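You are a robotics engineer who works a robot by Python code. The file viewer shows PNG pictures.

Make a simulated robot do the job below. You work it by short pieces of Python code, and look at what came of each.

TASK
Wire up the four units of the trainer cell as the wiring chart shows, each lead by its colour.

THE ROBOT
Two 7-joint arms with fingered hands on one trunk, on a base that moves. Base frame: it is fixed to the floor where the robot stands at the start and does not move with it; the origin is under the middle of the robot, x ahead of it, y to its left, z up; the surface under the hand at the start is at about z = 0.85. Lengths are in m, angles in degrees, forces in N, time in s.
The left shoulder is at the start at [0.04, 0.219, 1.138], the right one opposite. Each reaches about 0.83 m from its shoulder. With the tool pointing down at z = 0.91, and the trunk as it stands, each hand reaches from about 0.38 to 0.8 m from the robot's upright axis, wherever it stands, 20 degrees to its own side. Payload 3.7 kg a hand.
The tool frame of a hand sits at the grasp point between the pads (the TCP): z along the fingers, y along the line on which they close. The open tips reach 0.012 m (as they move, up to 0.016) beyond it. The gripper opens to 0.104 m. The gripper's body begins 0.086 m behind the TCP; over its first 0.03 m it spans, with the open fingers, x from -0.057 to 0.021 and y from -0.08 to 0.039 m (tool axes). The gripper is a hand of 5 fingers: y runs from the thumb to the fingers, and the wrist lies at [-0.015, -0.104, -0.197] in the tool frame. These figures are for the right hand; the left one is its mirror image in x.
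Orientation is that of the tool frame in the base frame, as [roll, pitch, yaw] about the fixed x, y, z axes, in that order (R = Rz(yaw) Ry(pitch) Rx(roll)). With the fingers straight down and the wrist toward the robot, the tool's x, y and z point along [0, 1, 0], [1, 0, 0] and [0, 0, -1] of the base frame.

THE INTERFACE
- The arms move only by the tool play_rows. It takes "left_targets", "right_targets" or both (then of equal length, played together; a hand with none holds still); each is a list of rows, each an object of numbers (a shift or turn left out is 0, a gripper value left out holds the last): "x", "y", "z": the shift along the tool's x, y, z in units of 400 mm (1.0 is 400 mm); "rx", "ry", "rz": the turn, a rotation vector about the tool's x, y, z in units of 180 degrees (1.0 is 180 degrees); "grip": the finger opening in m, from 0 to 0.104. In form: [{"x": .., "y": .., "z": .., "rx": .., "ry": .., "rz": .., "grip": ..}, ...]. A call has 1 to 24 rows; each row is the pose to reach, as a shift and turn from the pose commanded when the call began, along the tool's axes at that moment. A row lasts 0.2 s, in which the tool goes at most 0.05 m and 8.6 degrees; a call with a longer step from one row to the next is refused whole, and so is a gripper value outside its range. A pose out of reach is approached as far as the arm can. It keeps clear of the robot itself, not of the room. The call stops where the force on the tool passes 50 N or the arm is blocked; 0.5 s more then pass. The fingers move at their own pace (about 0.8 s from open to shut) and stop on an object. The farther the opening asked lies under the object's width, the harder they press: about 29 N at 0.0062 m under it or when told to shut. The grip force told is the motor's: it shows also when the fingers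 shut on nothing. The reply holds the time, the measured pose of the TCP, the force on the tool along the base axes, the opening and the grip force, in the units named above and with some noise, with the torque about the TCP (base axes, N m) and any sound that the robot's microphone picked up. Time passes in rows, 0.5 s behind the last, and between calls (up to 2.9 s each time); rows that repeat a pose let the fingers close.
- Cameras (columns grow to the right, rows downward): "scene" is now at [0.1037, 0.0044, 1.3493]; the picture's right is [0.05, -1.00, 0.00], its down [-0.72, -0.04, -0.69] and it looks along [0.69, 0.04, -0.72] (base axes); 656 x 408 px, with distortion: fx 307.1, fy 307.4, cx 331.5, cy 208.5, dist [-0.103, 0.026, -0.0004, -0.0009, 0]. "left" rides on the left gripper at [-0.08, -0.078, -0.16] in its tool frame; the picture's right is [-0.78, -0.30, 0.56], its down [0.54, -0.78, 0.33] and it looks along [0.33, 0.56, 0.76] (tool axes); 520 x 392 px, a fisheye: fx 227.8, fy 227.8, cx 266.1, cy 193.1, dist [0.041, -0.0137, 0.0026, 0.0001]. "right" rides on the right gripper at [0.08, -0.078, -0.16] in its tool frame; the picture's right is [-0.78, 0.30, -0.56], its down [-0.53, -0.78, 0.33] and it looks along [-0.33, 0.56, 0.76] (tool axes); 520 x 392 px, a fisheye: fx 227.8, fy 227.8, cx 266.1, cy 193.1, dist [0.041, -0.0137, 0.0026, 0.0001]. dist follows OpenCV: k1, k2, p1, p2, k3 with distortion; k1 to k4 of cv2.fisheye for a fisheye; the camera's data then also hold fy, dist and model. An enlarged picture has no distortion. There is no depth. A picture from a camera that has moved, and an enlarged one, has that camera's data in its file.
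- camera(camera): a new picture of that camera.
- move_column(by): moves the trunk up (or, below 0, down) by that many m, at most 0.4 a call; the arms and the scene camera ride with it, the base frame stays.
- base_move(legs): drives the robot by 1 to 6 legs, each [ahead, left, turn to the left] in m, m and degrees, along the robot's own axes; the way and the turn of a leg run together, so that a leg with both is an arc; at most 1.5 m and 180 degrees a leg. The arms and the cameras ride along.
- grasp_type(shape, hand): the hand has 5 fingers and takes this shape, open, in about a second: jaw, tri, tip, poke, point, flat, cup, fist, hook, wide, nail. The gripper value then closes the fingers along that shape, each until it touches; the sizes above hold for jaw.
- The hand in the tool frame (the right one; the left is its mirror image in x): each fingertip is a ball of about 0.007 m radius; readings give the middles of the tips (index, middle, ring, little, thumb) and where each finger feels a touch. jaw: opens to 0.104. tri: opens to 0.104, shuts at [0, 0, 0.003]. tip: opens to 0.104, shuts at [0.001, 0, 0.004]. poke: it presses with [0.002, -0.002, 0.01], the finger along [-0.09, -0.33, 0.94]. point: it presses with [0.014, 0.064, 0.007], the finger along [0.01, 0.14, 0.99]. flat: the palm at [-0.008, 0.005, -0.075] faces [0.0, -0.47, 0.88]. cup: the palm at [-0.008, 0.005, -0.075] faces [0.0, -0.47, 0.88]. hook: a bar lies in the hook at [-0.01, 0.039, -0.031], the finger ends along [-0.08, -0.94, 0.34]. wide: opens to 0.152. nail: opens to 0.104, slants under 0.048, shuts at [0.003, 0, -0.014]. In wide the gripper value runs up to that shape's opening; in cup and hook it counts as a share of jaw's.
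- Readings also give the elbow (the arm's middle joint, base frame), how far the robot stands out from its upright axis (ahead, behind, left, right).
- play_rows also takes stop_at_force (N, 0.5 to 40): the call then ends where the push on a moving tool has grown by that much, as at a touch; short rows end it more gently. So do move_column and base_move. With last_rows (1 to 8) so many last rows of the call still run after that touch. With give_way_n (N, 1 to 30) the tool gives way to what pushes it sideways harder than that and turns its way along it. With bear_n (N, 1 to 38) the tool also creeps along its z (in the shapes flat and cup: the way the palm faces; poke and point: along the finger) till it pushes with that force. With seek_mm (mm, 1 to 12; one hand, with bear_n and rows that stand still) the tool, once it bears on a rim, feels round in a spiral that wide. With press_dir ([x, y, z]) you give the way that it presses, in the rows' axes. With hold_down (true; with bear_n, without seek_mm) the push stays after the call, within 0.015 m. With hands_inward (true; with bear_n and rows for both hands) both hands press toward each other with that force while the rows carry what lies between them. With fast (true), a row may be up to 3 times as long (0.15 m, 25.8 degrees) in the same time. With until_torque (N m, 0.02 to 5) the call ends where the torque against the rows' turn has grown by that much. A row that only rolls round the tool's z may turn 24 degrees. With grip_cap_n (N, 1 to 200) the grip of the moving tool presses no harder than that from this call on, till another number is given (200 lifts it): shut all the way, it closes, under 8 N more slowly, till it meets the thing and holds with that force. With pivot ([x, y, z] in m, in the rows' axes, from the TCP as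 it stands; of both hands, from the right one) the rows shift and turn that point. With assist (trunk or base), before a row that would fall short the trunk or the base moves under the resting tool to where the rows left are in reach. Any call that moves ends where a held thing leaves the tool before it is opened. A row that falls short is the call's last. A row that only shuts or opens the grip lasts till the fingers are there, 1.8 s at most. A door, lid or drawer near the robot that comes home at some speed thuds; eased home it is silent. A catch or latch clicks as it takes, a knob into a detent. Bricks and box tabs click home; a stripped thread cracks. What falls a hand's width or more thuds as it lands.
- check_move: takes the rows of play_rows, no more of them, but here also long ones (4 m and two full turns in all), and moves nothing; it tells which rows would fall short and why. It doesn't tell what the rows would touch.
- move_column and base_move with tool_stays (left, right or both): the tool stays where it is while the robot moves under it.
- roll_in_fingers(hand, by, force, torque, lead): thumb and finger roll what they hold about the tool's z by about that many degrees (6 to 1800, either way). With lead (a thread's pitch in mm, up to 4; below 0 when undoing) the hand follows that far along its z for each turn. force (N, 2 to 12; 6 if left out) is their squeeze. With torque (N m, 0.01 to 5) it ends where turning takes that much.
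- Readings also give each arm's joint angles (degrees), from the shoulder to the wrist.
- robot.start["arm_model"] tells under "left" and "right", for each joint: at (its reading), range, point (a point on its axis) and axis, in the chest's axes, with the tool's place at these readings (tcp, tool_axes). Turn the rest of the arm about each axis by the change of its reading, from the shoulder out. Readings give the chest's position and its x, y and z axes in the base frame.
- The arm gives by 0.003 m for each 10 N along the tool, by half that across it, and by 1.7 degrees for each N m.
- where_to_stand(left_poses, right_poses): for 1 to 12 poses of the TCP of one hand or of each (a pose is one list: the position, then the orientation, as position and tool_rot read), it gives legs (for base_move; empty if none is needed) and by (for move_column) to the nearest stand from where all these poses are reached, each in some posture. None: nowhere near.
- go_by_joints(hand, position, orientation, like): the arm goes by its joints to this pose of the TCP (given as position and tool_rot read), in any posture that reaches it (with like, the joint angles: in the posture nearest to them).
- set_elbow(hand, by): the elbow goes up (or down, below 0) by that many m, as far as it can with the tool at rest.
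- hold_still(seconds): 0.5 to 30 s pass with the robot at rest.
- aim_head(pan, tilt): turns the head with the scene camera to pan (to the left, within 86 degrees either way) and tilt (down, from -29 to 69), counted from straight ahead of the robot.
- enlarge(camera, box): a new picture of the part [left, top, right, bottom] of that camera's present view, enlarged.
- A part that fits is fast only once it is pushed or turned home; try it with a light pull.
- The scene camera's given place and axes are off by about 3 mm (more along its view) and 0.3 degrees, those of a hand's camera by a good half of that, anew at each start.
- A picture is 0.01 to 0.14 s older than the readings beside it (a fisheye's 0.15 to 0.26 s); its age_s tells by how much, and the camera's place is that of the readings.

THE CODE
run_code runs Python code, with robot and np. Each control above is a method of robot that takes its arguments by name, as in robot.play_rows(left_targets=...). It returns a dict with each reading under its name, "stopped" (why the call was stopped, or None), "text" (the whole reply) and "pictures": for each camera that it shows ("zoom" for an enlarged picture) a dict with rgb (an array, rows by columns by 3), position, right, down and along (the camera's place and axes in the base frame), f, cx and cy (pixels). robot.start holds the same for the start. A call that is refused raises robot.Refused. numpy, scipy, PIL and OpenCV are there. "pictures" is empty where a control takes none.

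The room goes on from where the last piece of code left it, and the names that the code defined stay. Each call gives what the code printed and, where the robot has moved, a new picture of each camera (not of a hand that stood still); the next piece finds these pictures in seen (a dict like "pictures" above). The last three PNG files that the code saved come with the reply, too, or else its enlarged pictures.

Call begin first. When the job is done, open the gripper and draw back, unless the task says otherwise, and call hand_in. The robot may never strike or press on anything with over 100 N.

Request:
begin()

```text
The code runs in /workdir/runs/start0.
clock: 0.0
left_position: [0.5671, 0.2292, 1.1931]
left_tool_rot: [-179.9, 0.0, 90.1]
left_ft_force: [0.4, -0.3, -0.6]
left_moment: [0.05, 0.02, 0.02]
left_width: 0.1034
left_grasp_force: 0.1
left_shape: jaw
left_fingertips: [[-0.0055, 0.0586, 0.0035], [0.0105, 0.0593, 0.0042], [0.028, 0.0605, 0.0002], [0.0426, 0.0569, -0.0187], [-0.0012, -0.059, 0.002]]
left_joint angles: [104.8, 38.4, -63.1, 80.8, 70.7, -99.1, 36.8]
left_elbow: [0.2875, 0.4029, 1.2135]
right_position: [0.5595, -0.1897, 1.203]
right_tool_rot: [-179.9, 0.0, 90.0]
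right_ft_force: [0.5, 0.4, -0.1]
right_moment: [0.02, 0.0, 0.01]
right_width: 0.1036
right_grasp_force: 0.0
right_shape: jaw
right_fingertips: [[0.0057, 0.0578, 0.0024], [-0.0106, 0.0605, 0.0042], [-0.0288, 0.0589, 0.0005], [-0.0426, 0.0574, -0.0191], [-0.0005, -0.0591, 0.0008]]
right_joint angles: [113.1, 36.2, -74.5, 81.6, -102.2, 95.2, -136.7]
right_elbow: [0.2848, -0.3903, 1.2504]
trunk travel left (down, up): [-0.375, 0.096]
robot x, y, heading: [0.0019, -0.0003, 0.0]
stands out: [0.643, 0.359, 0.48, 0.465]
chest position: [0.0031, -0.0004, 1.138]
chest axes: [[1.0, 0.0, -0.0027], [0.0, 1.0, -0.0001], [0.0027, 0.0001, 1.0]]
head pan, tilt: [3.0, 46.3]
at 0 s; pictures: scene, right, left
```

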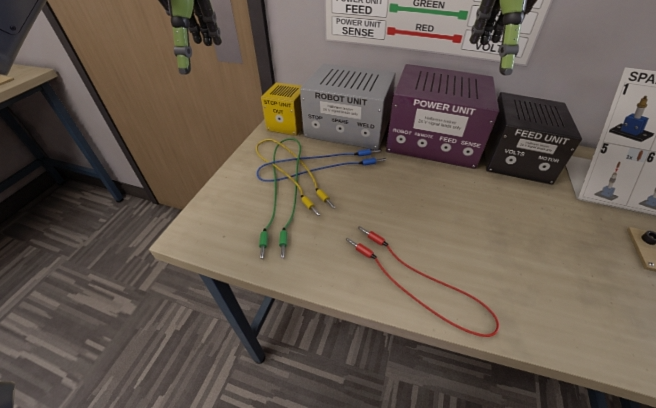

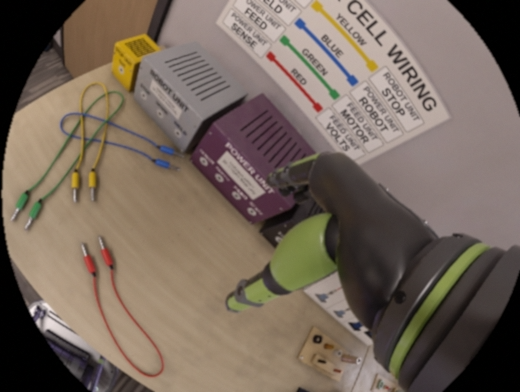

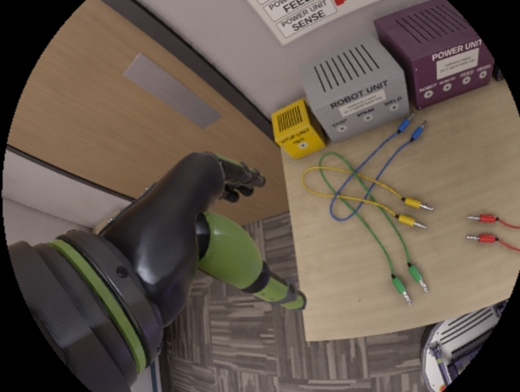

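```python
import json
print(robot.start.keys())
print(json.dumps(robot.start['arm_model'], default=str)[:4000])
for k,v in robot.start['pictures'].items():
    print(k, {a:(b if a!='rgb' else b.shape) for a,b in v.items()})
r=robot.enlarge(camera='scene', box=[250,55,590,200])
r=robot.enlarge(camera='scene', box=[240,125,420,275])
r=robot.enlarge(camera='right', box=[205,0,455,170])
print(r['text'])
print({a:(b if a!='rgb' else b.shape) for a,b in r['pictures']['zoom'].items()})
```

```text
dict_keys(['stopped', 'text', 'clock', 'left_position', 'left_tool_rot', 'left_ft_force', 'left_moment', 'left_width', 'left_grasp_force', 'left_shape', 'left_fingertips', 'left_joint angles', 'left_elbow', 'right_position', 'right_tool_rot', 'right_ft_force', 'right_moment', 'right_width', 'right_grasp_force', 'right_shape', 'right_fingertips', 'right_joint angles', 'right_elbow', 'trunk travel left (down, up)', 'robot x, y, heading', 'stands out', 'chest position', 'chest axes', 'head pan, tilt', 'pictures', 'arm_model'])
{"left": {"at": [104.83, 38.42, -63.12, 80.78, 70.72, -99.12, 36.79], "range": [[-66.0, 170.0], [-23.0, 147.0], [-147.0, 147.0], [2.0, 144.0], [-164.0, 164.0], [-115.0, 115.0], [-172.0, 172.0]], "point": [[0.037, 0.1505, 0.0007], [0.037, 0.219, 0.0007], [0.109, 0.2781, 0.02], [0.2854, 0.4021, 0.0766], [0.3491, 0.3613, 0.1354], [0.4555, 0.2438, 0.2559], [0.4888, 0.2438, 0.2121]], "axis": [[0.0, -1.0, -0.0001], [-0.2585, -0.0001, 0.966], [-0.7568, -0.6215, -0.2026], [0.502, -0.3541, -0.7891], [-0.5345, 0.5903, -0.6049], [-0.476, -0.8016, -0.3616], [-0.6048, -0.0001, 0.7963]], "slides": [false, false, false, false, false, false, false], "tcp": [0.5607, 0.2288, 0.059], "tool_axes": [[-0.0012, 1.0, -0.0008], [1.0, 0.0012, 0.0038], [0.0038, -0.0008, -1.0]]}, "right": {"at":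 [113.09, 36.23, -74.48, 81.58, -102.24, 95.24, -136.74], "range": [[-66.0, 170.0], [-23.0, 147.0], [-147.0, 147.0], [2.0, 144.0], [-164.0, 164.0], [-115.0, 115.0], [-172.0, 172.0]], "point": [[0.037, -0.1508, 0.0007], [0.037, -0.2193, 0.0007], [0.1075, -0.2756, 0.0309], [0.2804, -0.3913, 0.111], [0.3428, -0.3413, 0.1639], [0.4467, -0.2055, 0.2659], [0.48, -0.2055, 0.2221]], "axis": [[0.0, -1.0, -0.0001], [0.3946, 0.0001, -0.9189], [0.7412, -0.5911, 0.3182], [-0.5255, -0.2159, 0.8229], [0.5218, 0.6822, 0.5122], [-0.5454, 0.7284, -0.4147], [0.6056, 0.0004, -0.7958]], "slides": [false, false, false, false, false, false, false], "tcp": [0.552, -0.1904, 0.0692], "tool_axes": [[0.0, 1.0, 0.0005], [1.0, 0.0, 0.0048], [0.0048, 0.0005, -1.0]]}}
scene {'position': array([0.1037, 0.0044, 1.3493]), 'right': array([ 0.052 , -0.9986,  0.    ]), 'down': array([-0.7239, -0.0377, -0.6889]), 'along': array([ 0.6879,  0.0358, -0.7249]), 'f': 307.1, 'cx': 331.5, 'cy': 208.5, 'fy': 307.4, 'dist': array([-0.103 ,  0.026 , -0.0004, -0.0009,  0.    ]), 'model': 'radial', 'age_s': 0.024, 'rgb': (408, 656, 3)}
right {'position': array([ 0.4811, -0.11  ,  1.3624]), 'right': array([ 0.2963, -0.776 ,  0.5567]), 'down': array([-0.7772, -0.5347, -0.3319]), 'along': array([ 0.5552, -0.3344, -0.7615]), 'f': 227.8, 'cx': 266.1, 'cy': 193.1, 'fy': 227.8, 'dist': array([ 0.041 , -0.0137,  0.0026,  0.0001]), 'model': 'fisheye', 'age_s': 0.184, 'rgb': (392, 520, 3)}
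left {'position': array([0.4904, 0.1492, 1.3531]), 'right': array([-0.296 , -0.7771, -0.5555]), 'down': array([-0.7778,  0.5336, -0.3322]), 'along': array([ 0.5546,  0.3337, -0.7623]), 'f': 227.8, 'cx': 266.1, 'cy': 193.1, 'fy': 227.8, 'dist': array([ 0.041 , -0.0137,  0.0026,  0.0001]), 'model': 'fisheye', 'age_s': 0.239, 'rgb': (392, 520, 3)}
0.91 times; it has an f, cx and cy of its own
{'position': array([ 0.4811, -0.11  ,  1.3624]), 'right': array([ 0.2963, -0.776 ,  0.5567]), 'down': array([-0.7772, -0.5347, -0.3319]), 'along': array([ 0.5552, -0.3344, -0.7615]), 'f': 207.9, 'cx': 73.9, 'cy': 445.8, 'age_s': 0.184, 'rgb': (520, 520, 3)}
at 0 s; pictures: 002_zoom.png, 003_zoom.png, 004_zoom.png
```

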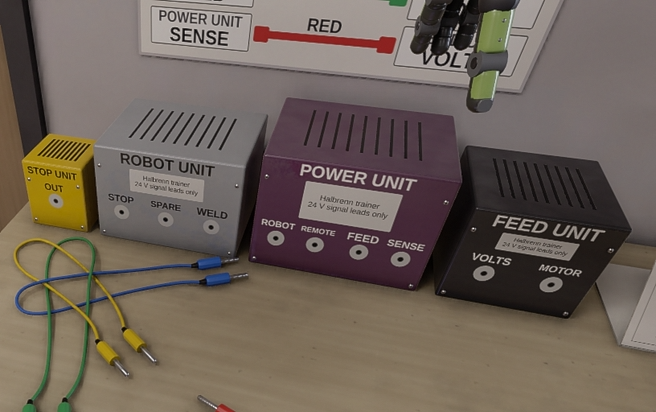

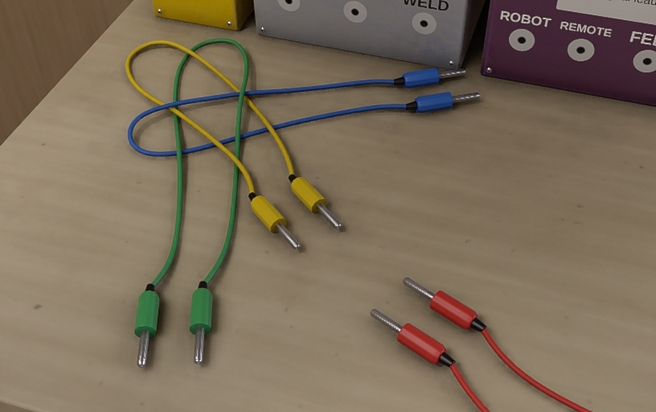

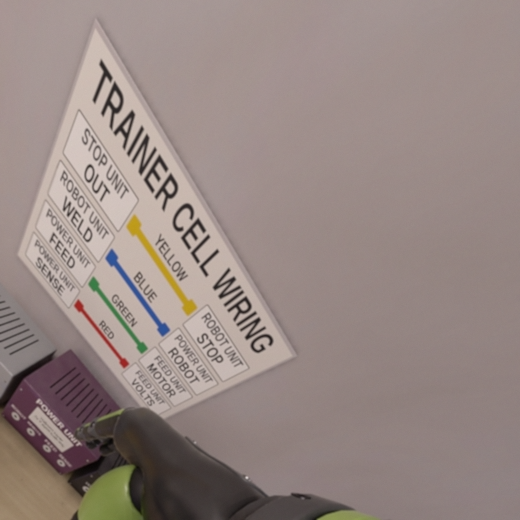

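```python
import cv2
from PIL import Image
from scipy.spatial.transform import Rotation as Rot
np.set_printoptions(precision=4, suppress=True)
def ray(p,u,v):
    f=p['f']; fy=p.get('fy',f)
    K=np.array([[f,0,p['cx']],[0,fy,p['cy']],[0,0,1.]])
    pt=np.array([[[u,v]]],float)
    m=p.get('model')
    if m=='fisheye':
        x,y=cv2.fisheye.undistortPoints(pt,K,np.array(p['dist'],float))[0,0]
    elif m=='radial':
        x,y=cv2.undistortPointsIter(pt,K,np.array(p['dist'],float),None,None,(3,50,1e-9))[0,0]
    else:
        x,y=(u-p['cx'])/f,(v-p['cy'])/fy
    d=x*np.array(p['right'])+y*np.array(p['down'])+np.array(p['along'])
    return np.array(p['position']),d/np.linalg.norm(d)
def proj(p,X):
    X=np.atleast_2d(np.array(X,float))-np.array(p['position'])
    c=np.stack([X@p['right'],X@p['down'],X@p['along']],1)
    f=p['f']; fy=p.get('fy',f)
    K=np.array([[f,0,p['cx']],[0,fy,p['cy']],[0,0,1.]])
    m=p.get('model')
    if m=='fisheye':
        return cv2.fisheye.projectPoints(c[None],np.zeros(3),np.zeros(3),K,np.array(p['dist'],float))[0][0]
    elif m=='radial':
        return cv2.projectPoints(c,np.zeros(3),np.zeros(3),K,np.array(p['dist'],float))[0][:,0]
    return np.stack([p['cx']+f*c[:,0]/c[:,2],p['cy']+fy*c[:,1]/c[:,2]],1)
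def onz(p,u,v,z):
    o,d=ray(p,u,v); return o+d*(z-o[2])/d[2]
def onplane(p,u,v,P,n):
    o,d=ray(p,u,v); return o+d*((np.array(P)-o)@n)/(d@n)
def tri(rays):
    A=np.zeros((3,3));b=np.zeros(3)
    for o,d in rays:
        M=np.eye(3)-np.outer(d,d);A+=M;b+=M@o
    X=np.linalg.solve(A,b)
    return X,[round(float(np.linalg.norm(np.cross(X-o,d))),4) for o,d in rays]
S0=robot.start['pictures']
r=robot.aim_head(pan=-5,tilt=18)
print(r['text'])
r=robot.camera(camera='scene')
r=robot.enlarge(camera='scene', box=[270,30,530,230])
```

```text
clock: 1.3
left_position: [0.5674, 0.2293, 1.193]
left_tool_rot: [-179.9, 0.0, 90.1]
left_ft_force: [0.9, -0.3, 1.0]
left_moment: [0.01, -0.03, 0.01]
left_width: 0.1034
left_grasp_force: 0.1
left_shape: jaw
left_fingertips: [[-0.0055, 0.0586, 0.0035], [0.0105, 0.0593, 0.0042], [0.028, 0.0605, 0.0002], [0.0426, 0.0569, -0.0187], [-0.0012, -0.059, 0.002]]
left_joint angles: [104.8, 38.4, -63.1, 80.6, 70.7, -99.1, 36.7]
left_elbow: [0.2875, 0.4029, 1.2135]
right_position: [0.5599, -0.1896, 1.203]
right_tool_rot: [-179.8, 0.0, 90.0]
right_ft_force: [0.3, 0.1, 0.3]
right_moment: [0.02, 0.0, 0.0]
right_width: 0.1036
right_grasp_force: 0.2
right_shape: jaw
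right_fingertips: [[0.0057, 0.0578, 0.0024], [-0.0106, 0.0605, 0.0042], [-0.0288, 0.0589, 0.0005], [-0.0426, 0.0574, -0.0191], [-0.0005, -0.0591, 0.0008]]
right_joint angles: [113.1, 36.1, -74.5, 81.4, -102.2, 95.2, -136.8]
right_elbow: [0.2848, -0.3903, 1.2504]
trunk travel left (down, up): [-0.375, 0.096]
robot x, y, heading: [0.0019, -0.0003, 0.0]
stands out: [0.644, 0.359, 0.48, 0.465]
chest position: [0.0031, -0.0004, 1.138]
chest axes: [[1.0, 0.0, -0.0027], [0.0, 1.0, -0.0001], [0.0027, 0.0001, 1.0]]
head pan, tilt: [-4.9, 18.1]
at 1 s; pictures: scene, 007_zoom.png
```

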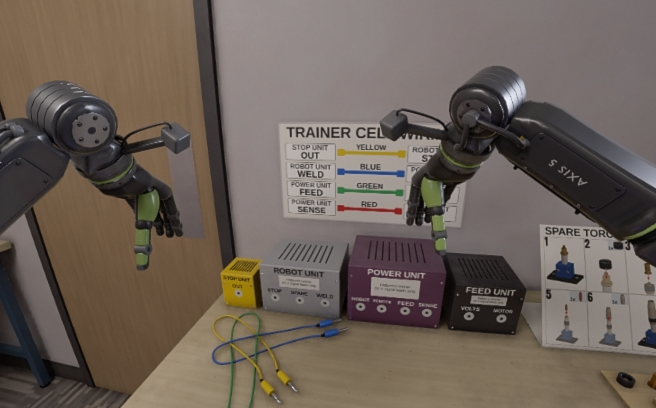

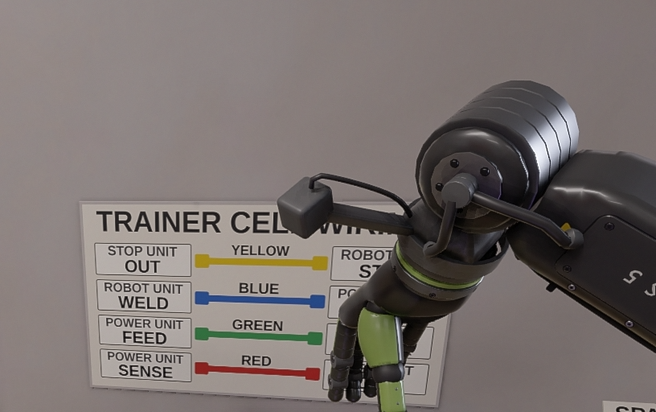

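```python
r=robot.aim_head(pan=0,tilt=42)
def save(p,name,scale=1):
    im=Image.fromarray(p['rgb'].astype(np.uint8))
    if scale!=1: im=im.resize((int(im.width*scale),int(im.height*scale)),Image.LANCZOS)
    im.save(name)
def zoom(cam,box):
    return robot.enlarge(camera=cam,box=[int(round(b)) for b in box])['pictures']['zoom']
def cam(c):
    return robot.camera(camera=c)['pictures'][c]
sc=cam('scene')
Z1=zoom('scene',[235,100,385,193])
Z2=zoom('scene',[360,110,540,222])
Z3=zoom('left',[270,70,430,190])
```

```text
at 3 s; pictures: scene, 011_zoom.png, 012_zoom.png, 013_zoom.png
```

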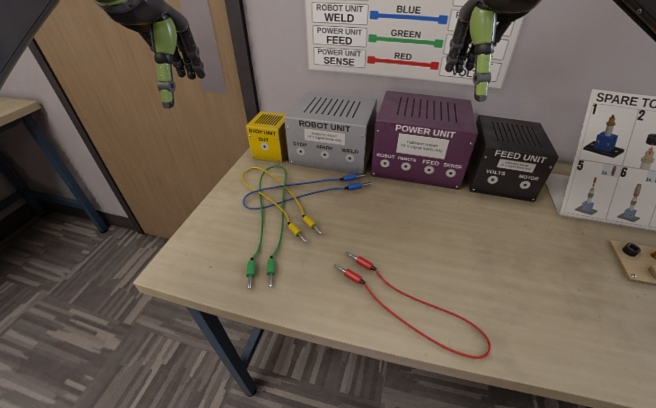

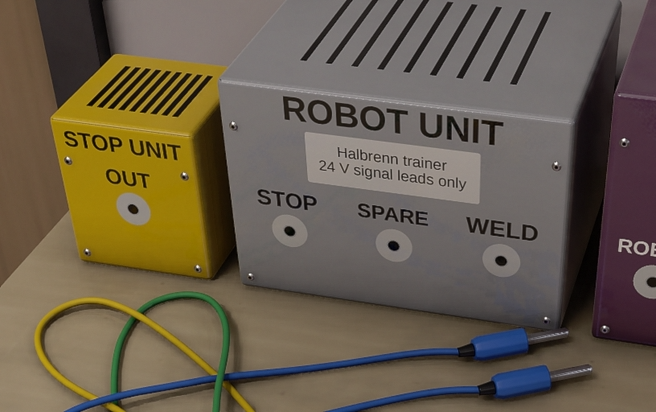

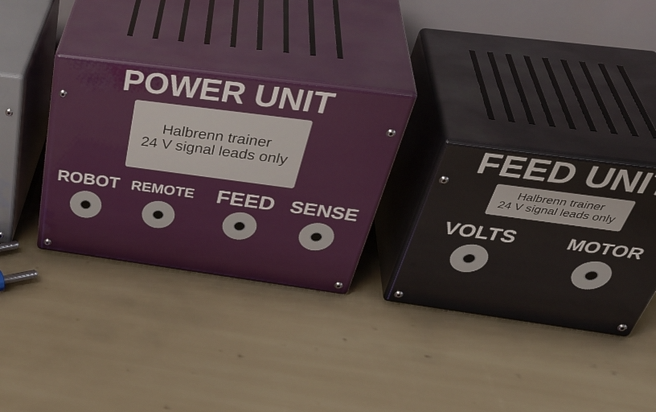

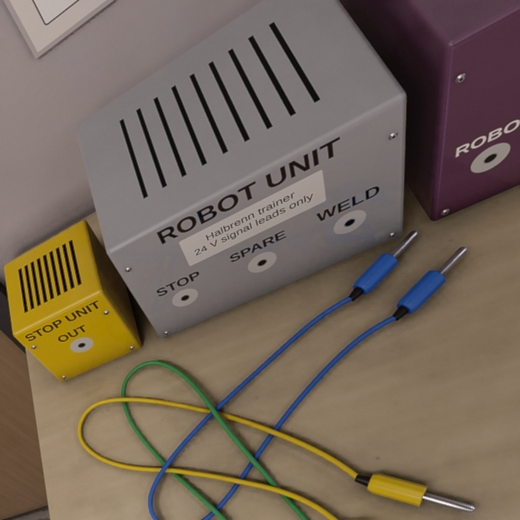

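```python
Z4=zoom('left',[400,40,520,130])
Z5=zoom('right',[170,130,290,230])
Z6=zoom('scene',[220,140,400,300])
for n,a,b in [('OUT',(133,209),(82,345)),('STOP',(290,231),(185,298)),('SPARE',(393,246),(262,263)),('WELD',(501,261),(350,222))]:
    print(n,tri([ray(Z1,*a),ray(Z3,*b)]))
print('ROBOT',tri([ray(Z2,85,204),ray(Z3,490,158)]))
print('tipblue1',tri([ray(Z1,567,333),ray(Z3,415,233)]))
print('tipblue2',tri([ray(Z1,591,370),ray(Z3,464,249)]))
```

```text
OUT (array([0.89  , 0.2001, 0.888 ]), [0.0031, 0.0031])
STOP (array([0.8621, 0.0915, 0.8874]), [0.0035, 0.0035])
SPARE (array([0.8431, 0.0225, 0.8876]), [0.0032, 0.0032])
WELD (array([ 0.8253, -0.0475,  0.8875]), [0.0031, 0.0031])
ROBOT (array([ 0.8001, -0.1411,  0.8882]), [0.0035, 0.0035])
tipblue1 (array([ 0.8077, -0.0913,  0.8431]), [0.0036, 0.0036])
tipblue2 (array([ 0.7684, -0.1034,  0.843 ]), [0.0036, 0.0036])
at 3 s; pictures: 015_zoom.png, 016_zoom.png, 017_zoom.png
```

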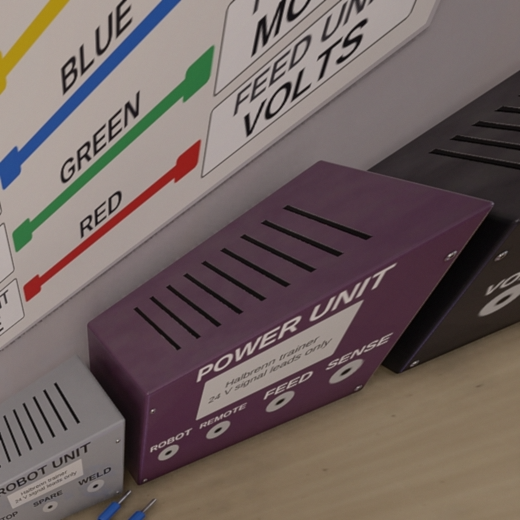

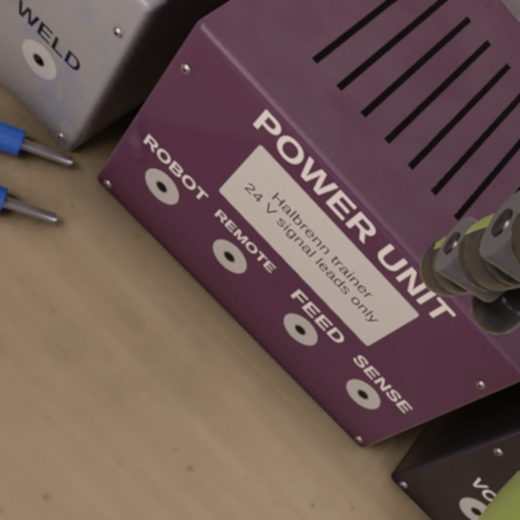

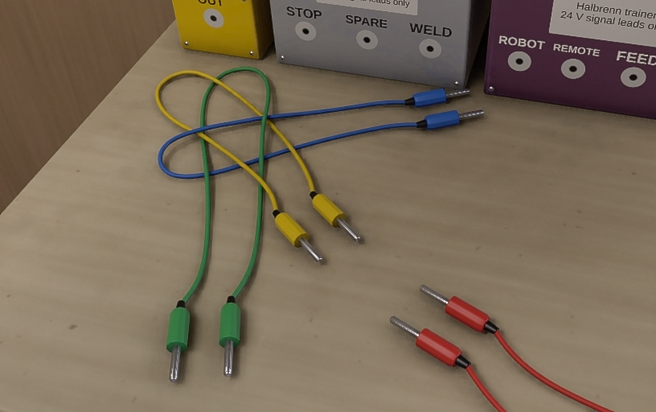

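```python
print('WELD',tri([ray(Z1,501,261),ray(Z3,350,222),ray(Z5,39,60)]), tri([ray(Z3,350,222),ray(Z5,39,60)]),tri([ray(Z1,501,261),ray(Z5,39,60)]))
for n,a,b,c in [('ROBOT',(85,204),(168,452),(162,187)),('REMOTE',(158,214),(218,430),(229,256)),('FEED',(239,226),(280,401),(300,329)),('SENSE',(316,237),(346,371),(363,394))]:
    print(n,tri([ray(Z2,*a),ray(Z4,*b),ray(Z5,*c)]),tri([ray(Z4,*b),ray(Z5,*c)]),tri([ray(Z2,*a),ray(Z5,*c)]))
print('tipb1',tri([ray(Z3,415,233),ray(Z5,73,163)]),tri([ray(Z1,567,333),ray(Z5,73,163)]))
print('tipb2',tri([ray(Z3,464,249),ray(Z5,57,218)]),tri([ray(Z1,591,370),ray(Z5,57,218)]))
Z7=zoom('right',[0,150,140,290])
Z8=zoom('left',[380,170,520,320])
Z9=zoom('right',[40,60,190,210])
```

```text
WELD (array([ 0.8179, -0.0432,  0.8953]), [0.0061, 0.002, 0.0043]) (array([ 0.8155, -0.0396,  0.8992]), [0.0005, 0.0005]) (array([ 0.8122, -0.0444,  0.9009]), [0.0049, 0.0049])
ROBOT (array([ 0.7944, -0.136 ,  0.8944]), [0.0062, 0.002, 0.0043]) (array([ 0.792 , -0.1315,  0.8982]), [0.0002, 0.0002]) (array([ 0.7881, -0.136 ,  0.9007]), [0.0049, 0.0049])
REMOTE (array([ 0.7796, -0.1896,  0.8945]), [0.0069, 0.0023, 0.0048]) (array([ 0.7771, -0.1842,  0.8983]), [0.0004, 0.0004]) (array([ 0.7742, -0.1891,  0.9007]), [0.0056, 0.0056])
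FEED (array([ 0.7649, -0.2489,  0.8935]), [0.0067, 0.0017, 0.0051]) (array([ 0.7616, -0.2421,  0.8988]), [0.0, 0.0]) (array([ 0.7603, -0.2477,  0.8986]), [0.0057, 0.0057])
SENSE (array([ 0.7509, -0.3035,  0.8927]), [0.0068, 0.0018, 0.0051]) (array([ 0.7477, -0.2959,  0.898 ]), [0.0001, 0.0001]) (array([ 0.7468, -0.302 ,  0.8975]), [0.0058, 0.0058])
tipb1 (array([ 0.7999, -0.083 ,  0.8531]), [0.0005, 0.0005]) (array([ 0.7964, -0.0878,  0.8563]), [0.0049, 0.0049])
tipb2 (array([ 0.7606, -0.0939,  0.8552]), [0.0009, 0.0009]) (array([ 0.7595, -0.0991,  0.8549]), [0.0056, 0.0056])
at 3 s; pictures: 018_zoom.png, 019_zoom.png, 020_zoom.png
```

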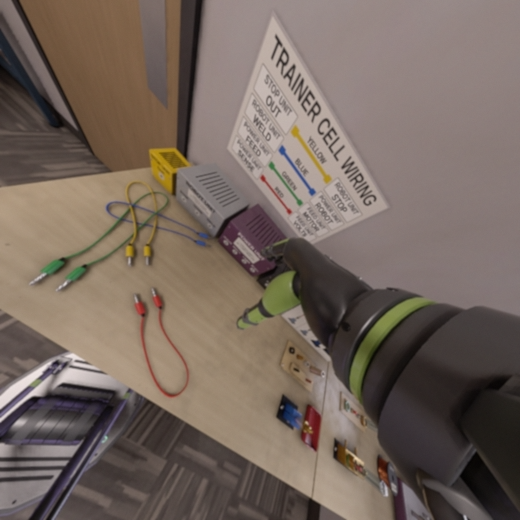

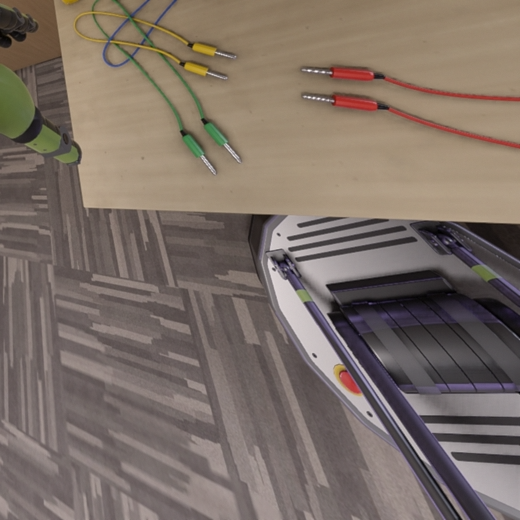

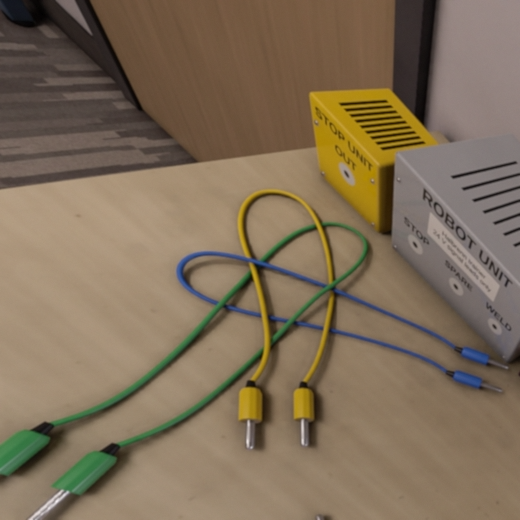

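```python
zz=0.857
for n,pts in [('green1',[(174,381),(177,345),(181,310),(182,302)]),('green2',[(229,374),(230,342),(231,305),(232,297)]),('yel1',[(324,261),(302,240),(280,217),(276,212)]),('yel2',[(358,240),(339,219),(316,198),(312,192)]),('blue1',[(469,92),(445,96),(415,100),(406,102)]),('blue2',[(483,114),(458,118),(427,122),(417,125)]),('red1',[(392,319),(420,337),(457,357),(468,365)]),('red2',[(421,288),(449,304),(486,324),(497,330)])]:
    P=np.array([onz(Z6,*q,zz) for q in pts]); print(n,P[:,:2].round(4).tolist(), np.linalg.norm(np.diff(P,axis=0),axis=1), np.degrees(np.arctan2(*(P[0]-P[3])[[1,0]])))
print('L/R')
print('yel1',tri([ray(Z8,226,77),ray(Z9,251,447)]))
print('yel2',tri([ray(Z8,235,56),ray(Z9,305,445)]))
print('yel1b',tri([ray(Z8,181,65),ray(Z9,251,382)]))
print('yel2b',tri([ray(Z8,188,45),ray(Z9,303,382)]))
print('gr1b',tri([ray(Z8,183,131),ray(Z9,52,426)]))
print('gr2b',tri([ray(Z8,204,119),ray(Z9,119,446)]))
print('red1',tri([ray(Z8,303,96),ray(Z7,137,294)]))
print('red2',tri([ray(Z8,302,69),ray(Z7,153,289)]))
print('table corner',onz(sc,133,285,0.85),onz(sc,640,405,0.85), onz(sc,250,130,0.85))
Za=zoom('scene',[236,160,306,220])
Zb=zoom('left',[295,145,385,235])
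```

```text
green1 [[0.4296, 0.1557], [0.4615, 0.1598], [0.4953, 0.1633], [0.5034, 0.164]] [0.0322 0.0339 0.0081] -173.5515488984649
green2 [[0.4356, 0.1159], [0.4643, 0.1193], [0.5003, 0.1238], [0.5085, 0.1242]] [0.0289 0.0363 0.0082] -173.44862220146828
yel1 [[0.5475, 0.0514], [0.5719, 0.0721], [0.6002, 0.0942], [0.6066, 0.0985]] [0.032  0.0359 0.0077] -141.46814248494357
yel2 [[0.572, 0.023], [0.5977, 0.0408], [0.625, 0.0633], [0.6331, 0.0676]] [0.0313 0.0354 0.0091] -143.92428036291494
blue1 [[0.791, -0.092], [0.7837, -0.0655], [0.7765, -0.0329], [0.773, -0.0232]] [0.0275 0.0334 0.0104] -75.2738975984564
blue2 [[0.7521, -0.1035], [0.7453, -0.0768], [0.7385, -0.0443], [0.7336, -0.0337]] [0.0275 0.0333 0.0116] -75.13217212656379
red1 [[0.4864, -0.0062], [0.4691, -0.0278], [0.4507, -0.0553], [0.4436, -0.0631]] [0.0277 0.0331 0.0106] 53.07055610591688
red2 [[0.518, -0.0303], [0.5014, -0.0524], [0.4815, -0.0804], [0.4758, -0.0885]] [0.0276 0.0343 0.0099] 54.00335620067878
L/R
yel1 (array([0.5562, 0.0634, 0.8596]), [0.0006, 0.0006])
yel2 (array([0.5798, 0.0315, 0.8598]), [0.001, 0.001])
yel1b (array([0.6097, 0.1078, 0.8572]), [0.0018, 0.0018])
yel2b (array([0.6355, 0.0765, 0.8589]), [0.0008, 0.0008])
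gr1b (array([0.5076, 0.1703, 0.859 ]), [0.0005, 0.0005])
gr2b (array([0.5126, 0.131 , 0.8587]), [0.0006, 0.0006])
red1 (array([ 0.4932, -0.0006,  0.8469]), [0.0009, 0.0009])
red2 (array([ 0.5236, -0.025 ,  0.8494]), [0.0014, 0.0014])
table corner [0.4366 0.3955 0.85  ] [ 0.2169 -0.4722  0.85  ] [1.0678 0.283  0.85  ]
at 3 s; pictures: 021_zoom.png, 022_zoom.png
```

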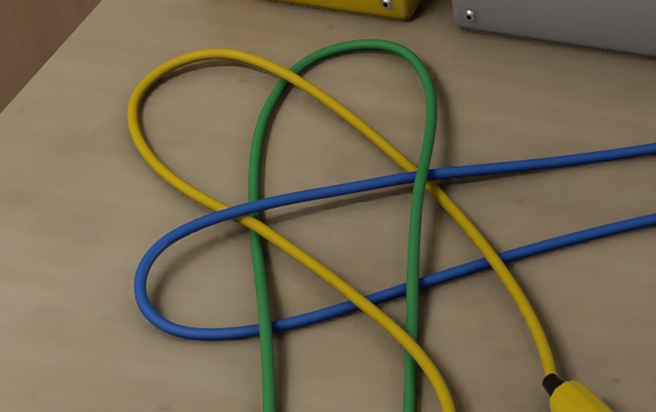

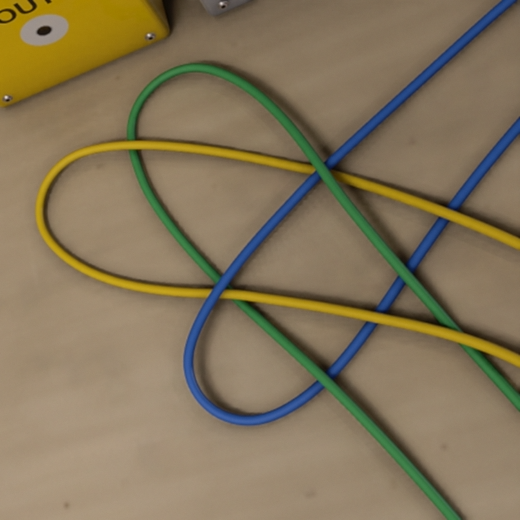

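```python
import time
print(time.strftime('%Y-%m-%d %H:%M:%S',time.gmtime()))
for sh in ['tip','nail','tri']:
    r=robot.grasp_type(shape=sh,hand='left')
    print(sh,r['left_width'],r['left_fingertips'])
    r=robot.play_rows(left_targets=[{'grip':0.035}]*2)
    print('  ',r['left_width'],r['left_fingertips'])
    r=robot.play_rows(left_targets=[{'grip':0.016}]*2)
    print('  ',r['left_width'],r['left_fingertips'])
    save(r['pictures']['left'],f'sh_{sh}.png') if 'left' in r['pictures'] else print(r['pictures'].keys())
print(r['text'])
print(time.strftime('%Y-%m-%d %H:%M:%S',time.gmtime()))
```

```text
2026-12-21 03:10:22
tip 0.1031 [[-0.0012, 0.0587, 0.0034], [0.0085, -0.0034, -0.0455], [0.025, -0.008, -0.0521], [0.0374, -0.009, -0.0565], [-0.0012, -0.059, 0.002]]
   0.0333 [[0.0006, 0.024, 0.004], [0.0084, -0.0032, -0.0474], [0.0254, -0.0071, -0.0545], [0.0367, -0.0074, -0.0617], [0.0004, -0.0263, 0.0024]]
   0.0143 [[0.0, 0.0147, 0.0041], [0.0084, -0.0032, -0.0474], [0.0254, -0.0071, -0.0545], [0.0364, -0.008, -0.0619], [-0.0001, -0.0157, 0.0028]]
dict_keys([])
nail 0.0994 [[-0.0003, 0.0582, 0.0013], [0.0084, -0.0032, -0.0474], [0.0254, -0.0071, -0.0545], [0.0364, -0.008, -0.0619], [0.0003, -0.0579, 0.0022]]
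   0.0342 [[-0.0017, 0.0237, -0.0135], [0.0084, -0.0032, -0.0474], [0.0247, -0.0068, -0.0563], [0.0364, -0.008, -0.0619], [-0.0007, -0.025, -0.0155]]
   0.0157 [[-0.0024, 0.0149, -0.0144], [0.0084, -0.0032, -0.0474], [0.0248, -0.0066, -0.0546], [0.0364, -0.008, -0.0619], [-0.0027, -0.0159, -0.0153]]
dict_keys([])
tri 0.0941 [[-0.0085, 0.0568, 0.0027], [0.0095, 0.0555, 0.0046], [0.0248, -0.0066, -0.0546], [0.0351, -0.0079, -0.0609], [-0.0009, -0.0566, 0.0017]]
   0.0344 [[-0.0092, 0.0246, 0.004], [0.0086, 0.0252, 0.0036], [0.0248, -0.0066, -0.0546], [0.0373, -0.0081, -0.0604], [0.0003, -0.0249, 0.0036]]
   0.0141 [[-0.0086, 0.0156, 0.0036], [0.0087, 0.0152, 0.0045], [0.025, -0.0067, -0.0562], [0.0356, -0.0082, -0.0613], [-0.0001, -0.015, 0.0031]]
dict_keys([])
clock: 16.6
left_position: [0.5654, 0.2287, 1.194]
left_tool_rot: [-179.9, 0.0, 90.1]
left_ft_force: [0.0, 0.0, -0.7]
left_mean force: [0.08, -0.24, -0.11]
left_moment: [0.01, -0.03, 0.02]
left_width: 0.0141
left_grasp_force: 0.0
left_shape: tri
left_fingertips: [[-0.0086, 0.0156, 0.0036], [0.0087, 0.0152, 0.0045], [0.025, -0.0067, -0.0562], [0.0356, -0.0082, -0.0613], [-0.0001, -0.015, 0.0031]]
left_joint angles: [104.9, 38.5, -63.0, 80.9, 70.8, -99.3, 36.9]
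left_elbow: [0.2892, 0.4017, 1.2116]
right_position: [0.5598, -0.1896, 1.203]
right_tool_rot: [-179.8, 0.0, 90.0]
right_ft_force: [0.3, 0.2, -0.5]
right_mean force: [0.01, 0.03, 0.26]
right_moment: [-0.02, 0.01, 0.01]
right_width: 0.1036
right_grasp_force: 0.0
right_shape: jaw
right_fingertips: [[0.0057, 0.0578, 0.0024], [-0.0106, 0.0605, 0.0042], [-0.0288, 0.0589, 0.0005], [-0.0426, 0.0574, -0.0191], [-0.0005, -0.0591, 0.0008]]
right_joint angles: [113.1, 36.1, -74.5, 81.4, -102.2, 95.2, -136.8]
right_elbow: [0.2848, -0.3903, 1.2504]
left joints allow a turn about the tool's z of: [90.0, -100.0]
trunk travel left (down, up): [-0.375, 0.096]
robot x, y, heading: [0.0019, -0.0003, 0.0]
stands out: [0.635, 0.359, 0.48, 0.465]
chest position: [0.0031, -0.0004, 1.138]
chest axes: [[1.0, 0.0, -0.0026], [0.0, 1.0, -0.0001], [0.0026, 0.0001, 1.0]]
head pan, tilt: [0.0, 42.1]
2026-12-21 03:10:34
at 17 s; pictures: scene, left
```

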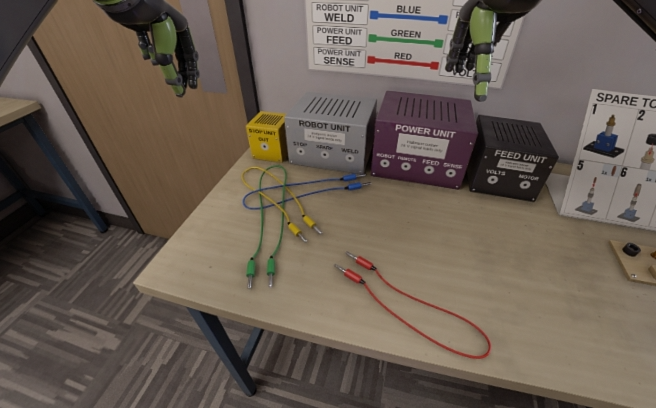

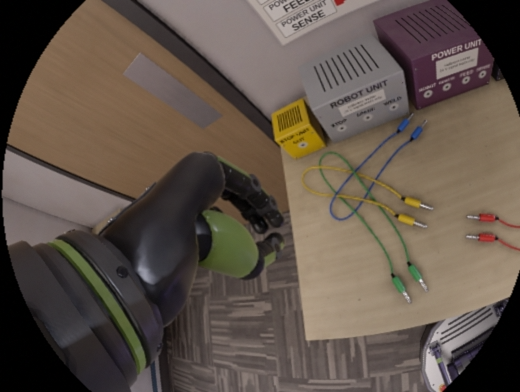

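```python
last=r
def upd(r):
    global last
    if 'left_position' in r: last=r
    return r
def Rof(rot): return Rot.from_euler('xyz',rot,degrees=True).as_matrix()
def rpy(R): return Rot.from_matrix(R).as_euler('xyz',degrees=True)
def pose(h,r=None):
    r=r or last
    return np.array(r[h+'_position']),Rof(r[h+'_tool_rot'])
def Rz(a): return Rot.from_euler('z',a,degrees=True).as_matrix()
SG={'left':-1,'right':1}
def Rpin(h,yaw,tilt=0,roll=0):
    # tool pointing down, index side toward 'yaw'; tilt>0: fingers lean toward the pin direction; roll about the pin direction
    n=np.array([np.cos(np.radians(yaw)),np.sin(np.radians(yaw)),0]); 
    x=SG[h]*n; z=np.array([0,0,-1.]); y=np.cross(z,x)
    R=np.stack([x,y,z],1)
    ax=np.cross(z,n)
    R=Rot.from_rotvec(ax*np.radians(tilt)).as_matrix()@R
    R=Rot.from_rotvec(n*np.radians(roll)).as_matrix()@R
    return R
def row(p0,R0,p,R,grip=None):
    d=R0.T@(np.array(p)-p0)/0.4
    rv=Rot.from_matrix(R0.T@R).as_rotvec()/np.pi
    o=dict(x=float(d[0]),y=float(d[1]),z=float(d[2]),rx=float(rv[0]),ry=float(rv[1]),rz=float(rv[2]))
    if grip is not None: o['grip']=float(grip)
    return o
def interp(p0,R0,p1,R1,step=0.03,astep=7,nmin=1):
    rv=Rot.from_matrix(R0.T@R1).as_rotvec()
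    n=int(max(nmin,np.ceil(np.linalg.norm(np.array(p1)-p0)/step),np.ceil(np.degrees(np.linalg.norm(rv))/astep)))
    return [(p0+(np.array(p1)-p0)*k/n,R0@Rot.from_rotvec(rv*k/n).as_matrix()) for k in range(1,n+1)]
def brief(r,h):
    s=f"t={r['clock']} {h} p={r[h+'_position']} rot={r[h+'_tool_rot']} F={r.get(h+'_mean force',r[h+'_ft_force'])} M={r[h+'_moment']} w={r[h+'_width']} g={r[h+'_grasp_force']} q={r[h+'_joint angles']} stop={r['stopped']}"
    known=('clock','left_','right_','trunk travel','robot x','stands out','chest','head pan','left joints','right joints')
    ex=[l for l in r['text'].split('\n') if l.strip() and not l.startswith(known)]
    tk=[l for l in r['text'].split('\n') if 'touch' in l and l.startswith(h)]
    print(s,ex if ex else '',tk if tk else '')
AM=robot.start['arm_model']
def fk(h,q):
    m=AM[h]; T=np.eye(4); pts=[]
    for i in range(7):
        a=np.array(m['axis'][i]);a=a/np.linalg.norm(a); P=np.array(m['point'][i])
        pts.append(T[:3,:3]@P+T[:3,3])
        Ri=Rot.from_rotvec(a*np.radians(q[i]-m['at'][i])).as_matrix()
        Ti=np.eye(4);Ti[:3,:3]=Ri;Ti[:3,3]=P-Ri@P
        T=T@Ti
    return T[:3,:3]@np.array(m['tcp'])+T[:3,3],T[:3,:3]@np.array(m['tool_axes']).T,pts
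print(fk('left',last['left_joint angles'])[:2])
for h in ['left','right']:
  p0,R0=pose(h)
  for P in [(0.6,0.1,0.9),(0.75,0.0,0.9),(0.7,-0.25,0.9)]:
    for yaw in ([-170,-140,-75,-15,53] if h=='left' else [-15,53,-170,-140]):
        res=robot.check_move(**{h+'_targets':[row(p0,R0,P,Rpin(h,yaw,5))]})
        print(h,P,yaw,res['text'][:330].replace('\n',' | '))
```

```text
0.6, 0.1, 0.9) 53 left hand would fall short: row 1 (row 1: joint 4, 6 at its end (1 is at the shoulder); short by 0.058 m and 25.0 degrees; no clear posture reaches the last pose from here; it does with the base 0.1 m ahead and 0.0 to the left; it does with the tool turned by [-18.0, -24.0, -3.0] degrees about the base axes; with assist the robo
left (0.75, 0.0, 0.9) -170 left hand would fall short: row 1 (row 1: the arm is stretched; short by 0.139 m and 27.0 degrees; no clear posture reaches the last pose from here; it does with the base 0.2 m ahead and 0.0 to the left; with assist the robot looks for a place from which the rows are in reach) | left fingertips at the last pose, as now bent (base 
left (0.75, 0.0, 0.9) -140 left hand would fall short: row 1 (row 1: the arm is stretched; short by 0.089 m and 11.0 degrees; no clear posture reaches the last pose from here; it does with the base 0.2 m ahead and 0.0 to the left; with assist the robot looks for a place from which the rows are in reach) | left fingertips at the last pose, as now bent (base 
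left (0.75, 0.0, 0.9) -75 left hand would fall short: row 1 (row 1: the arm is stretched; short by 0.044 m and 2.0 degrees; no clear posture reaches the last pose from here; it does with the base 0.1 m ahead and 0.0 to the left; it does with the tool turned by [-15.0, -26.0, 2.0] degrees about the base axes; with assist the robot looks for a place from w
left (0.75, 0.0, 0.9) -15 left hand would fall short: row 1 (row 1: the arm is stretched; short by 0.122 m and 22.0 degrees; no clear posture reaches the last pose from here; it does with the base 0.2 m ahead and 0.0 to the left; with assist the robot looks for a place from which the rows are in reach) | left fingertips at the last pose, as now bent (base 
left (0.75, 0.0, 0.9) 53 left hand would fall short: row 1 (row 1: the arm is stretched; short by 0.2 m and 68.0 degrees; no clear posture reaches the last pose from here; it does with the base 0.3 m ahead and 0.0 to the left; with assist the robot looks for a place from which the rows are in reach) | left fingertips at the last pose, as now bent (base fr
left (0.7, -0.25, 0.9) -170 left hand would fall short: row 1 (row 1: the arm is stretched; short by 0.198 m and 28.0 degrees; no clear posture reaches the last pose from here; it does with the base 0.3 m ahead and 0.0 to the left; with assist the robot looks for a place from which the rows are in reach) | left fingertips at the last pose, as now bent (base 
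left (0.7, -0.25, 0.9) -140 left hand would fall short: row 1 (row 1: the arm is stretched; short by 0.159 m and 14.0 degrees; no clear posture reaches the last pose from here; it does with the base 0.2 m ahead and 0.0 to the left; with assist the robot looks for a place from which the rows are in reach) | left fingertips at the last pose, as now bent (base 
left (0.7, -0.25, 0.9) -75 left hand would fall short: row 1 (row 1: joint 2 at its end (1 is at the shoulder); short by 0.163 m and 5.0 degrees; no clear posture reaches the last pose from here; it does with the base 0.141 m ahead and -0.141 to the left; with assist the robot looks for a place from which the rows are in reach) | left fingertips at the last
left (0.7, -0.25, 0.9) -15 left hand would fall short: row 1 (row 1: joint 2 at its end (1 is at the shoulder); short by 0.238 m and 31.0 degrees; no clear posture reaches the last pose from here; it does with the base 0.212 m ahead and -0.212 to the left; with assist the robot looks for a place from which the rows are in reach) | left fingertips at the las
left (0.7, -0.25, 0.9) 53 left hand would fall short: row 1 (row 1: joint 2 at its end (1 is at the shoulder); short by 0.313 m and 78.0 degrees; no clear posture reaches the last pose from here; it does with the base 0.318 m ahead and -0.318 to the left; with assist the robot looks for a place from which the rows are in reach) | left fingertips at the las
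right (0.6, 0.1, 0.9) -15 right hand would fall short: row 1 (row 1: joint 2 at its end (1 is at the shoulder); short by 0.107 m and 26.0 degrees; no clear posture reaches the last pose from here; it does with the base 0.141 m ahead and 0.141 to the left; with assist the robot looks for a place from which the rows are in reach) | right fingertips at the la
right (0.6, 0.1, 0.9) 53 every row is in reach | right fingertips at the last pose, as now bent (base frame): [[0.649, 0.07, 0.899], [0.639, 0.056, 0.897], [0.629, 0.042, 0.899], [0.617, 0.03, 0.917], [0.552, 0.135, 0.899]]
right (0.6, 0.1, 0.9) -170 right hand would fall short: row 1 (row 1: joint 7 at its end (1 is at the shoulder); short by 0.237 m and 56.0 degrees; no clear posture reaches the last pose from here; it does with the base 0.1 m ahead and 0.0 to the left; it does with the tool turned by [5.0, -30.0, 0.0] degrees about the base axes; with assist the robot loo
right (0.6, 0.1, 0.9) -140 right hand would fall short: row 1 (row 1: joint 7 at its end (1 is at the shoulder); short by 0.287 m and 88.0 degrees; no clear posture reaches the last pose from here; it does with the base 0.2 m ahead and 0.0 to the left; with assist the robot looks for a place from which the rows are in reach) | right fingertips at the last p
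right (0.75, 0.0, 0.9) -15 right hand would fall short: row 1 (row 1: the arm is stretched; short by 0.16 m and 41.0 degrees; no clear posture reaches the last pose from here; it does with the base 0.3 m ahead and 0.0 to the left; with assist the robot looks for a place from which the rows are in reach) | right fingertips at the last pose, as now bent (base
right (0.75, 0.0, 0.9) 53 right hand would fall short: row 1 (row 1: the arm is stretched; short by 0.065 m and 6.0 degrees; no clear posture reaches the last pose from here; it does with the base 0.1 m ahead and 0.0 to the left; with assist the robot looks for a place from which the rows are in reach) | right fingertips at the last pose, as now bent (base
right (0.75, 0.0, 0.9) -170 right hand would fall short: row 1 (row 1: joint 7 at its end (1 is at the shoulder); short by 0.274 m and 68.0 degrees; no clear posture reaches the last pose from here; it does with the base 0.3 m ahead and 0.0 to the left; with assist the robot looks for a place from which the rows are in reach) | right fingertips at the last p
right (0.75, 0.0, 0.9) -140 right hand would fall short: row 1 (row 1: joint 7 at its end (1 is at the shoulder); short by 0.304 m and 97.0 degrees; no clear posture reaches the last pose from here; it does with the base 0.3 m ahead and 0.0 to the left; with assist the robot looks for a place from which the rows are in reach) | right fingertips at the last p
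right (0.7, -0.25, 0.9) -15 right hand would fall short: row 1 (row 1: the arm is stretched; short by 0.05 m and 15.0 degrees; no clear posture reaches the last pose from here; it does with the base 0.1 m ahead and 0.0 to the left; it does with the tool turned by [15.0, -26.0, 2.0] degrees about the base axes; with assist the robot looks for a place from w
right (0.7, -0.25, 0.9) 53 every row is in reach | right fingertips at the last pose, as now bent (base frame): [[0.749, -0.28, 0.899], [0.739, -0.294, 0.897], [0.729, -0.308, 0.899], [0.717, -0.32, 0.917], [0.652, -0.215, 0.899]]
right (0.7, -0.25, 0.9) -170 right hand would fall short: row 1 (row 1: joint 7 at its end (1 is at the shoulder); short by 0.244 m and 72.0 degrees; no clear posture reaches the last pose from here; it does with the base 0.2 m ahead and 0.0 to the left; with assist the robot looks for a place from which the rows are in reach) | right fingertips at the last p
right (0.7, -0.25, 0.9) -140 right hand would fall short: row 1 (row 1: joint 7 at its end (1 is at the shoulder); short by 0.264 m and 102.0 degrees; no clear posture reaches the last pose from here; it does with the base 0.2 m ahead and 0.0 to the left; with assist the robot looks for a place from which the rows are in reach) | right fingertips at the last
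at 17 s; pictures: scene
```

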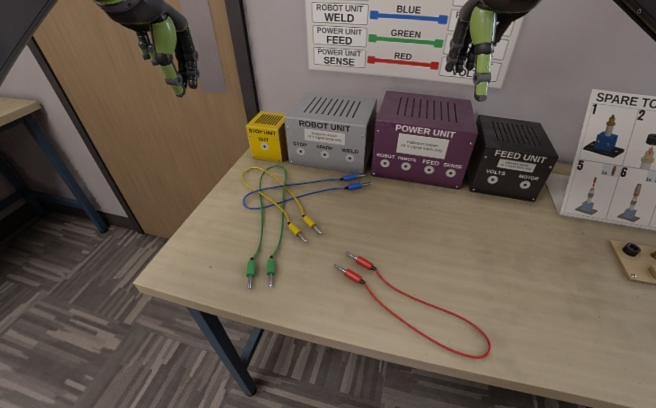

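```python
from scipy.optimize import least_squares
def fkfast(h,q):
    m=AM[h]; R=np.eye(3); t=np.zeros(3); J=[]
    A=np.array(m['axis']);A=A/np.linalg.norm(A,axis=1)[:,None];P=np.array(m['point'])
    ang=np.radians(np.array(q)-np.array(m['at']))
    ax=[];pt=[]
    for i in range(7):
        a=A[i]; ax.append(R@a); pt.append(R@P[i]+t)
        K=np.array([[0,-a[2],a[1]],[a[2],0,-a[0]],[-a[1],a[0],0]])
        Ri=np.eye(3)+np.sin(ang[i])*K+(1-np.cos(ang[i]))*K@K
        t=R@(P[i]-Ri@P[i])+t; R=R@Ri
    p=R@np.array(m['tcp'])+t; Rt=R@np.array(m['tool_axes']).T
    ax=np.array(ax);pt=np.array(pt)
    J=np.vstack([np.cross(ax,p-pt).T,ax.T])
    return p,Rt,J,pt
def ik(h,p,R,q0,it=60):
    rg=np.array(AM[h]['range']); q=np.array(q0,float); mid=rg.mean(1); half=(rg[:,1]-rg[:,0])/2
    for k in range(it):
        pp,RR,J,pt=fkfast(h,q)
        e=np.r_[p-pp,cv2.Rodrigues(R@RR.T)[0].ravel()]
        Ji=J.T@np.linalg.inv(J@J.T+1e-4*np.eye(6))
        g=-((q-mid)/half)**7*0.3
        dq=Ji@e+(np.eye(7)-Ji@J)@g*(k<it-8)
        dq*=min(1,0.3/np.abs(dq).max())
        q=np.clip(q+np.degrees(dq),rg[:,0],rg[:,1])
    pp,RR,J,pt=fkfast(h,q)
    err=np.linalg.norm(p-pp)+0.2*np.linalg.norm(cv2.Rodrigues(R@RR.T)[0])
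    return q,err,np.minimum(q-rg[:,0],rg[:,1]-q).min(),pt
qL=last['left_joint angles'];qR=last['right_joint angles']
t0=time.time()
for dz in [-0.24,-0.14]:
  for yaw in [0,-20,-40,-140,-170]:
    print('left dz',dz,'yaw',yaw,' cols y=',[0.5,0.4,0.3,0.2,0.1,0,-0.1])
    for x in [0.4,0.5,0.6,0.65,0.7,0.75]:
        s=''
        for y in [0.5,0.4,0.3,0.2,0.1,0,-0.1]:
            q,e,m,pt=ik('left',np.array([x,y,dz]),Rpin('left',yaw,5),qL,35)
            s+=f'{m:5.0f}' if e<0.003 else '    -'
        print(x,s)
print(time.time()-t0)
Zc=zoom('left',[380,240,520,392])
```

```text
left dz -0.24 yaw 0  cols y= [0.5, 0.4, 0.3, 0.2, 0.1, 0, -0.1]
0.4    15    8    9    -    -    -    -
0.5    19   14   13   14   10   12    -
0.6    25   18   15   14   11    -    -
0.65    16   23   18   15    -    -    -
0.7     -    -    -    -    -    -    -
0.75     -    -    -    -    -    -    -
left dz -0.24 yaw -20  cols y= [0.5, 0.4, 0.3, 0.2, 0.1, 0, -0.1]
0.4    28   15   10   12    3    3    2
0.5    29   20   16   15   17   16    0
0.6    34   26   21   18   17   11    -
0.65    39   30   24   21   19    -    -
0.7     -   20   29   17    -    -    -
0.75     -    -    -    -    -    -    -
left dz -0.24 yaw -40  cols y= [0.5, 0.4, 0.3, 0.2, 0.1, 0, -0.1]
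0.4    27   15   10   12   16   15    7
0.5    43   31   22   19   19   19    8
code9:25: RuntimeWarning: divide by zero encountered in scalar divide
  dq*=min(1,0.3/np.abs(dq).max())
0.6    45   36   29   24   22   21    -
0.65    49   40   33   28   26   12    -
0.7     -   39   39   35   20    -    -
0.75     -    -    -    -    -    -    -
left dz -0.24 yaw -140  cols y= [0.5, 0.4, 0.3, 0.2, 0.1, 0, -0.1]
0.4    39   46   31   23   20   25   36
0.5    33   44   51   46   44   48   35
0.6     -   33   44   49   52   40   24
0.65     -    -   27   44   42   30    5
0.7     -    -    -    -    -    -    -
0.75     -    -    -    -    -    -    -
left dz -0.24 yaw -170  cols y= [0.5, 0.4, 0.3, 0.2, 0.1, 0, -0.1]
0.4    20   31   40   36   33   37   39
0.5     -   23   31   38   42   46   31
0.6     -    -   17   30   36   29    -
0.65     -    -    -    -    -    -    -
0.7     -    -    -    -    -    -    -
0.75     -    -    -    -    -    -    -
left dz -0.14 yaw 0  cols y= [0.5, 0.4, 0.3, 0.2, 0.1, 0, -0.1]
0.4     4    4   10    6    5    5    -
0.5    13   11   12   15   15   10    -
0.6    19   15   13   12    9    -    -
0.65    14   17   13   10    -    -    -
0.7     -    -    -    -    -    -    -
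0.75     -    -    -    -    -    -    -
left dz -0.14 yaw -20  cols y= [0.5, 0.4, 0.3, 0.2, 0.1, 0, -0.1]
0.4    16    7   11   17   13   13    2
0.5    20   15   15   17   18   17    -
0.6    26   21   18   17   16   10    -
0.65    32   24   20   18   15    -    -
0.7     -   19   26   16    -    -    -
0.75     -    -    -    -    -    -    -
left dz -0.14 yaw -40  cols y= [0.5, 0.4, 0.3, 0.2, 0.1, 0, -0.1]
0.4    27   16   10   12   21   23    8
0.5    31   23   19   20   21   21    8
0.6    35   29   24   22   21   19    -
0.65    40   32   27   24   22   12    -
0.7     -   38   32   28   19    -    -
0.75     -    -    -    -    -    -    -
left dz -0.14 yaw -140  cols y= [0.5, 0.4, 0.3, 0.2, 0.1, 0, -0.1]
0.4    30   40   31   23   21   25   36
0.5    23   33   39   43   44   45   35
0.6     -   27   35   40   43   39   24
0.65     -    -   26   38   42   29    5
0.7     -    -    -    -    -    -    -
0.75     -    -    -    -    -    -    -
left dz -0.14 yaw -170  cols y= [0.5, 0.4, 0.3, 0.2, 0.1, 0, -0.1]
0.4    10   20   28   35   33   37   38
0.5     -   16   24   30   35   39   30
0.6     -    -   14   23   29   29    -
0.65     -    -    -    -    -    -    -
0.7     -    -    -    -    -    -    -
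0.75     -    -    -    -    -    -    -
6.980433702468872
at 17 s; pictures: 061_zoom.png
```

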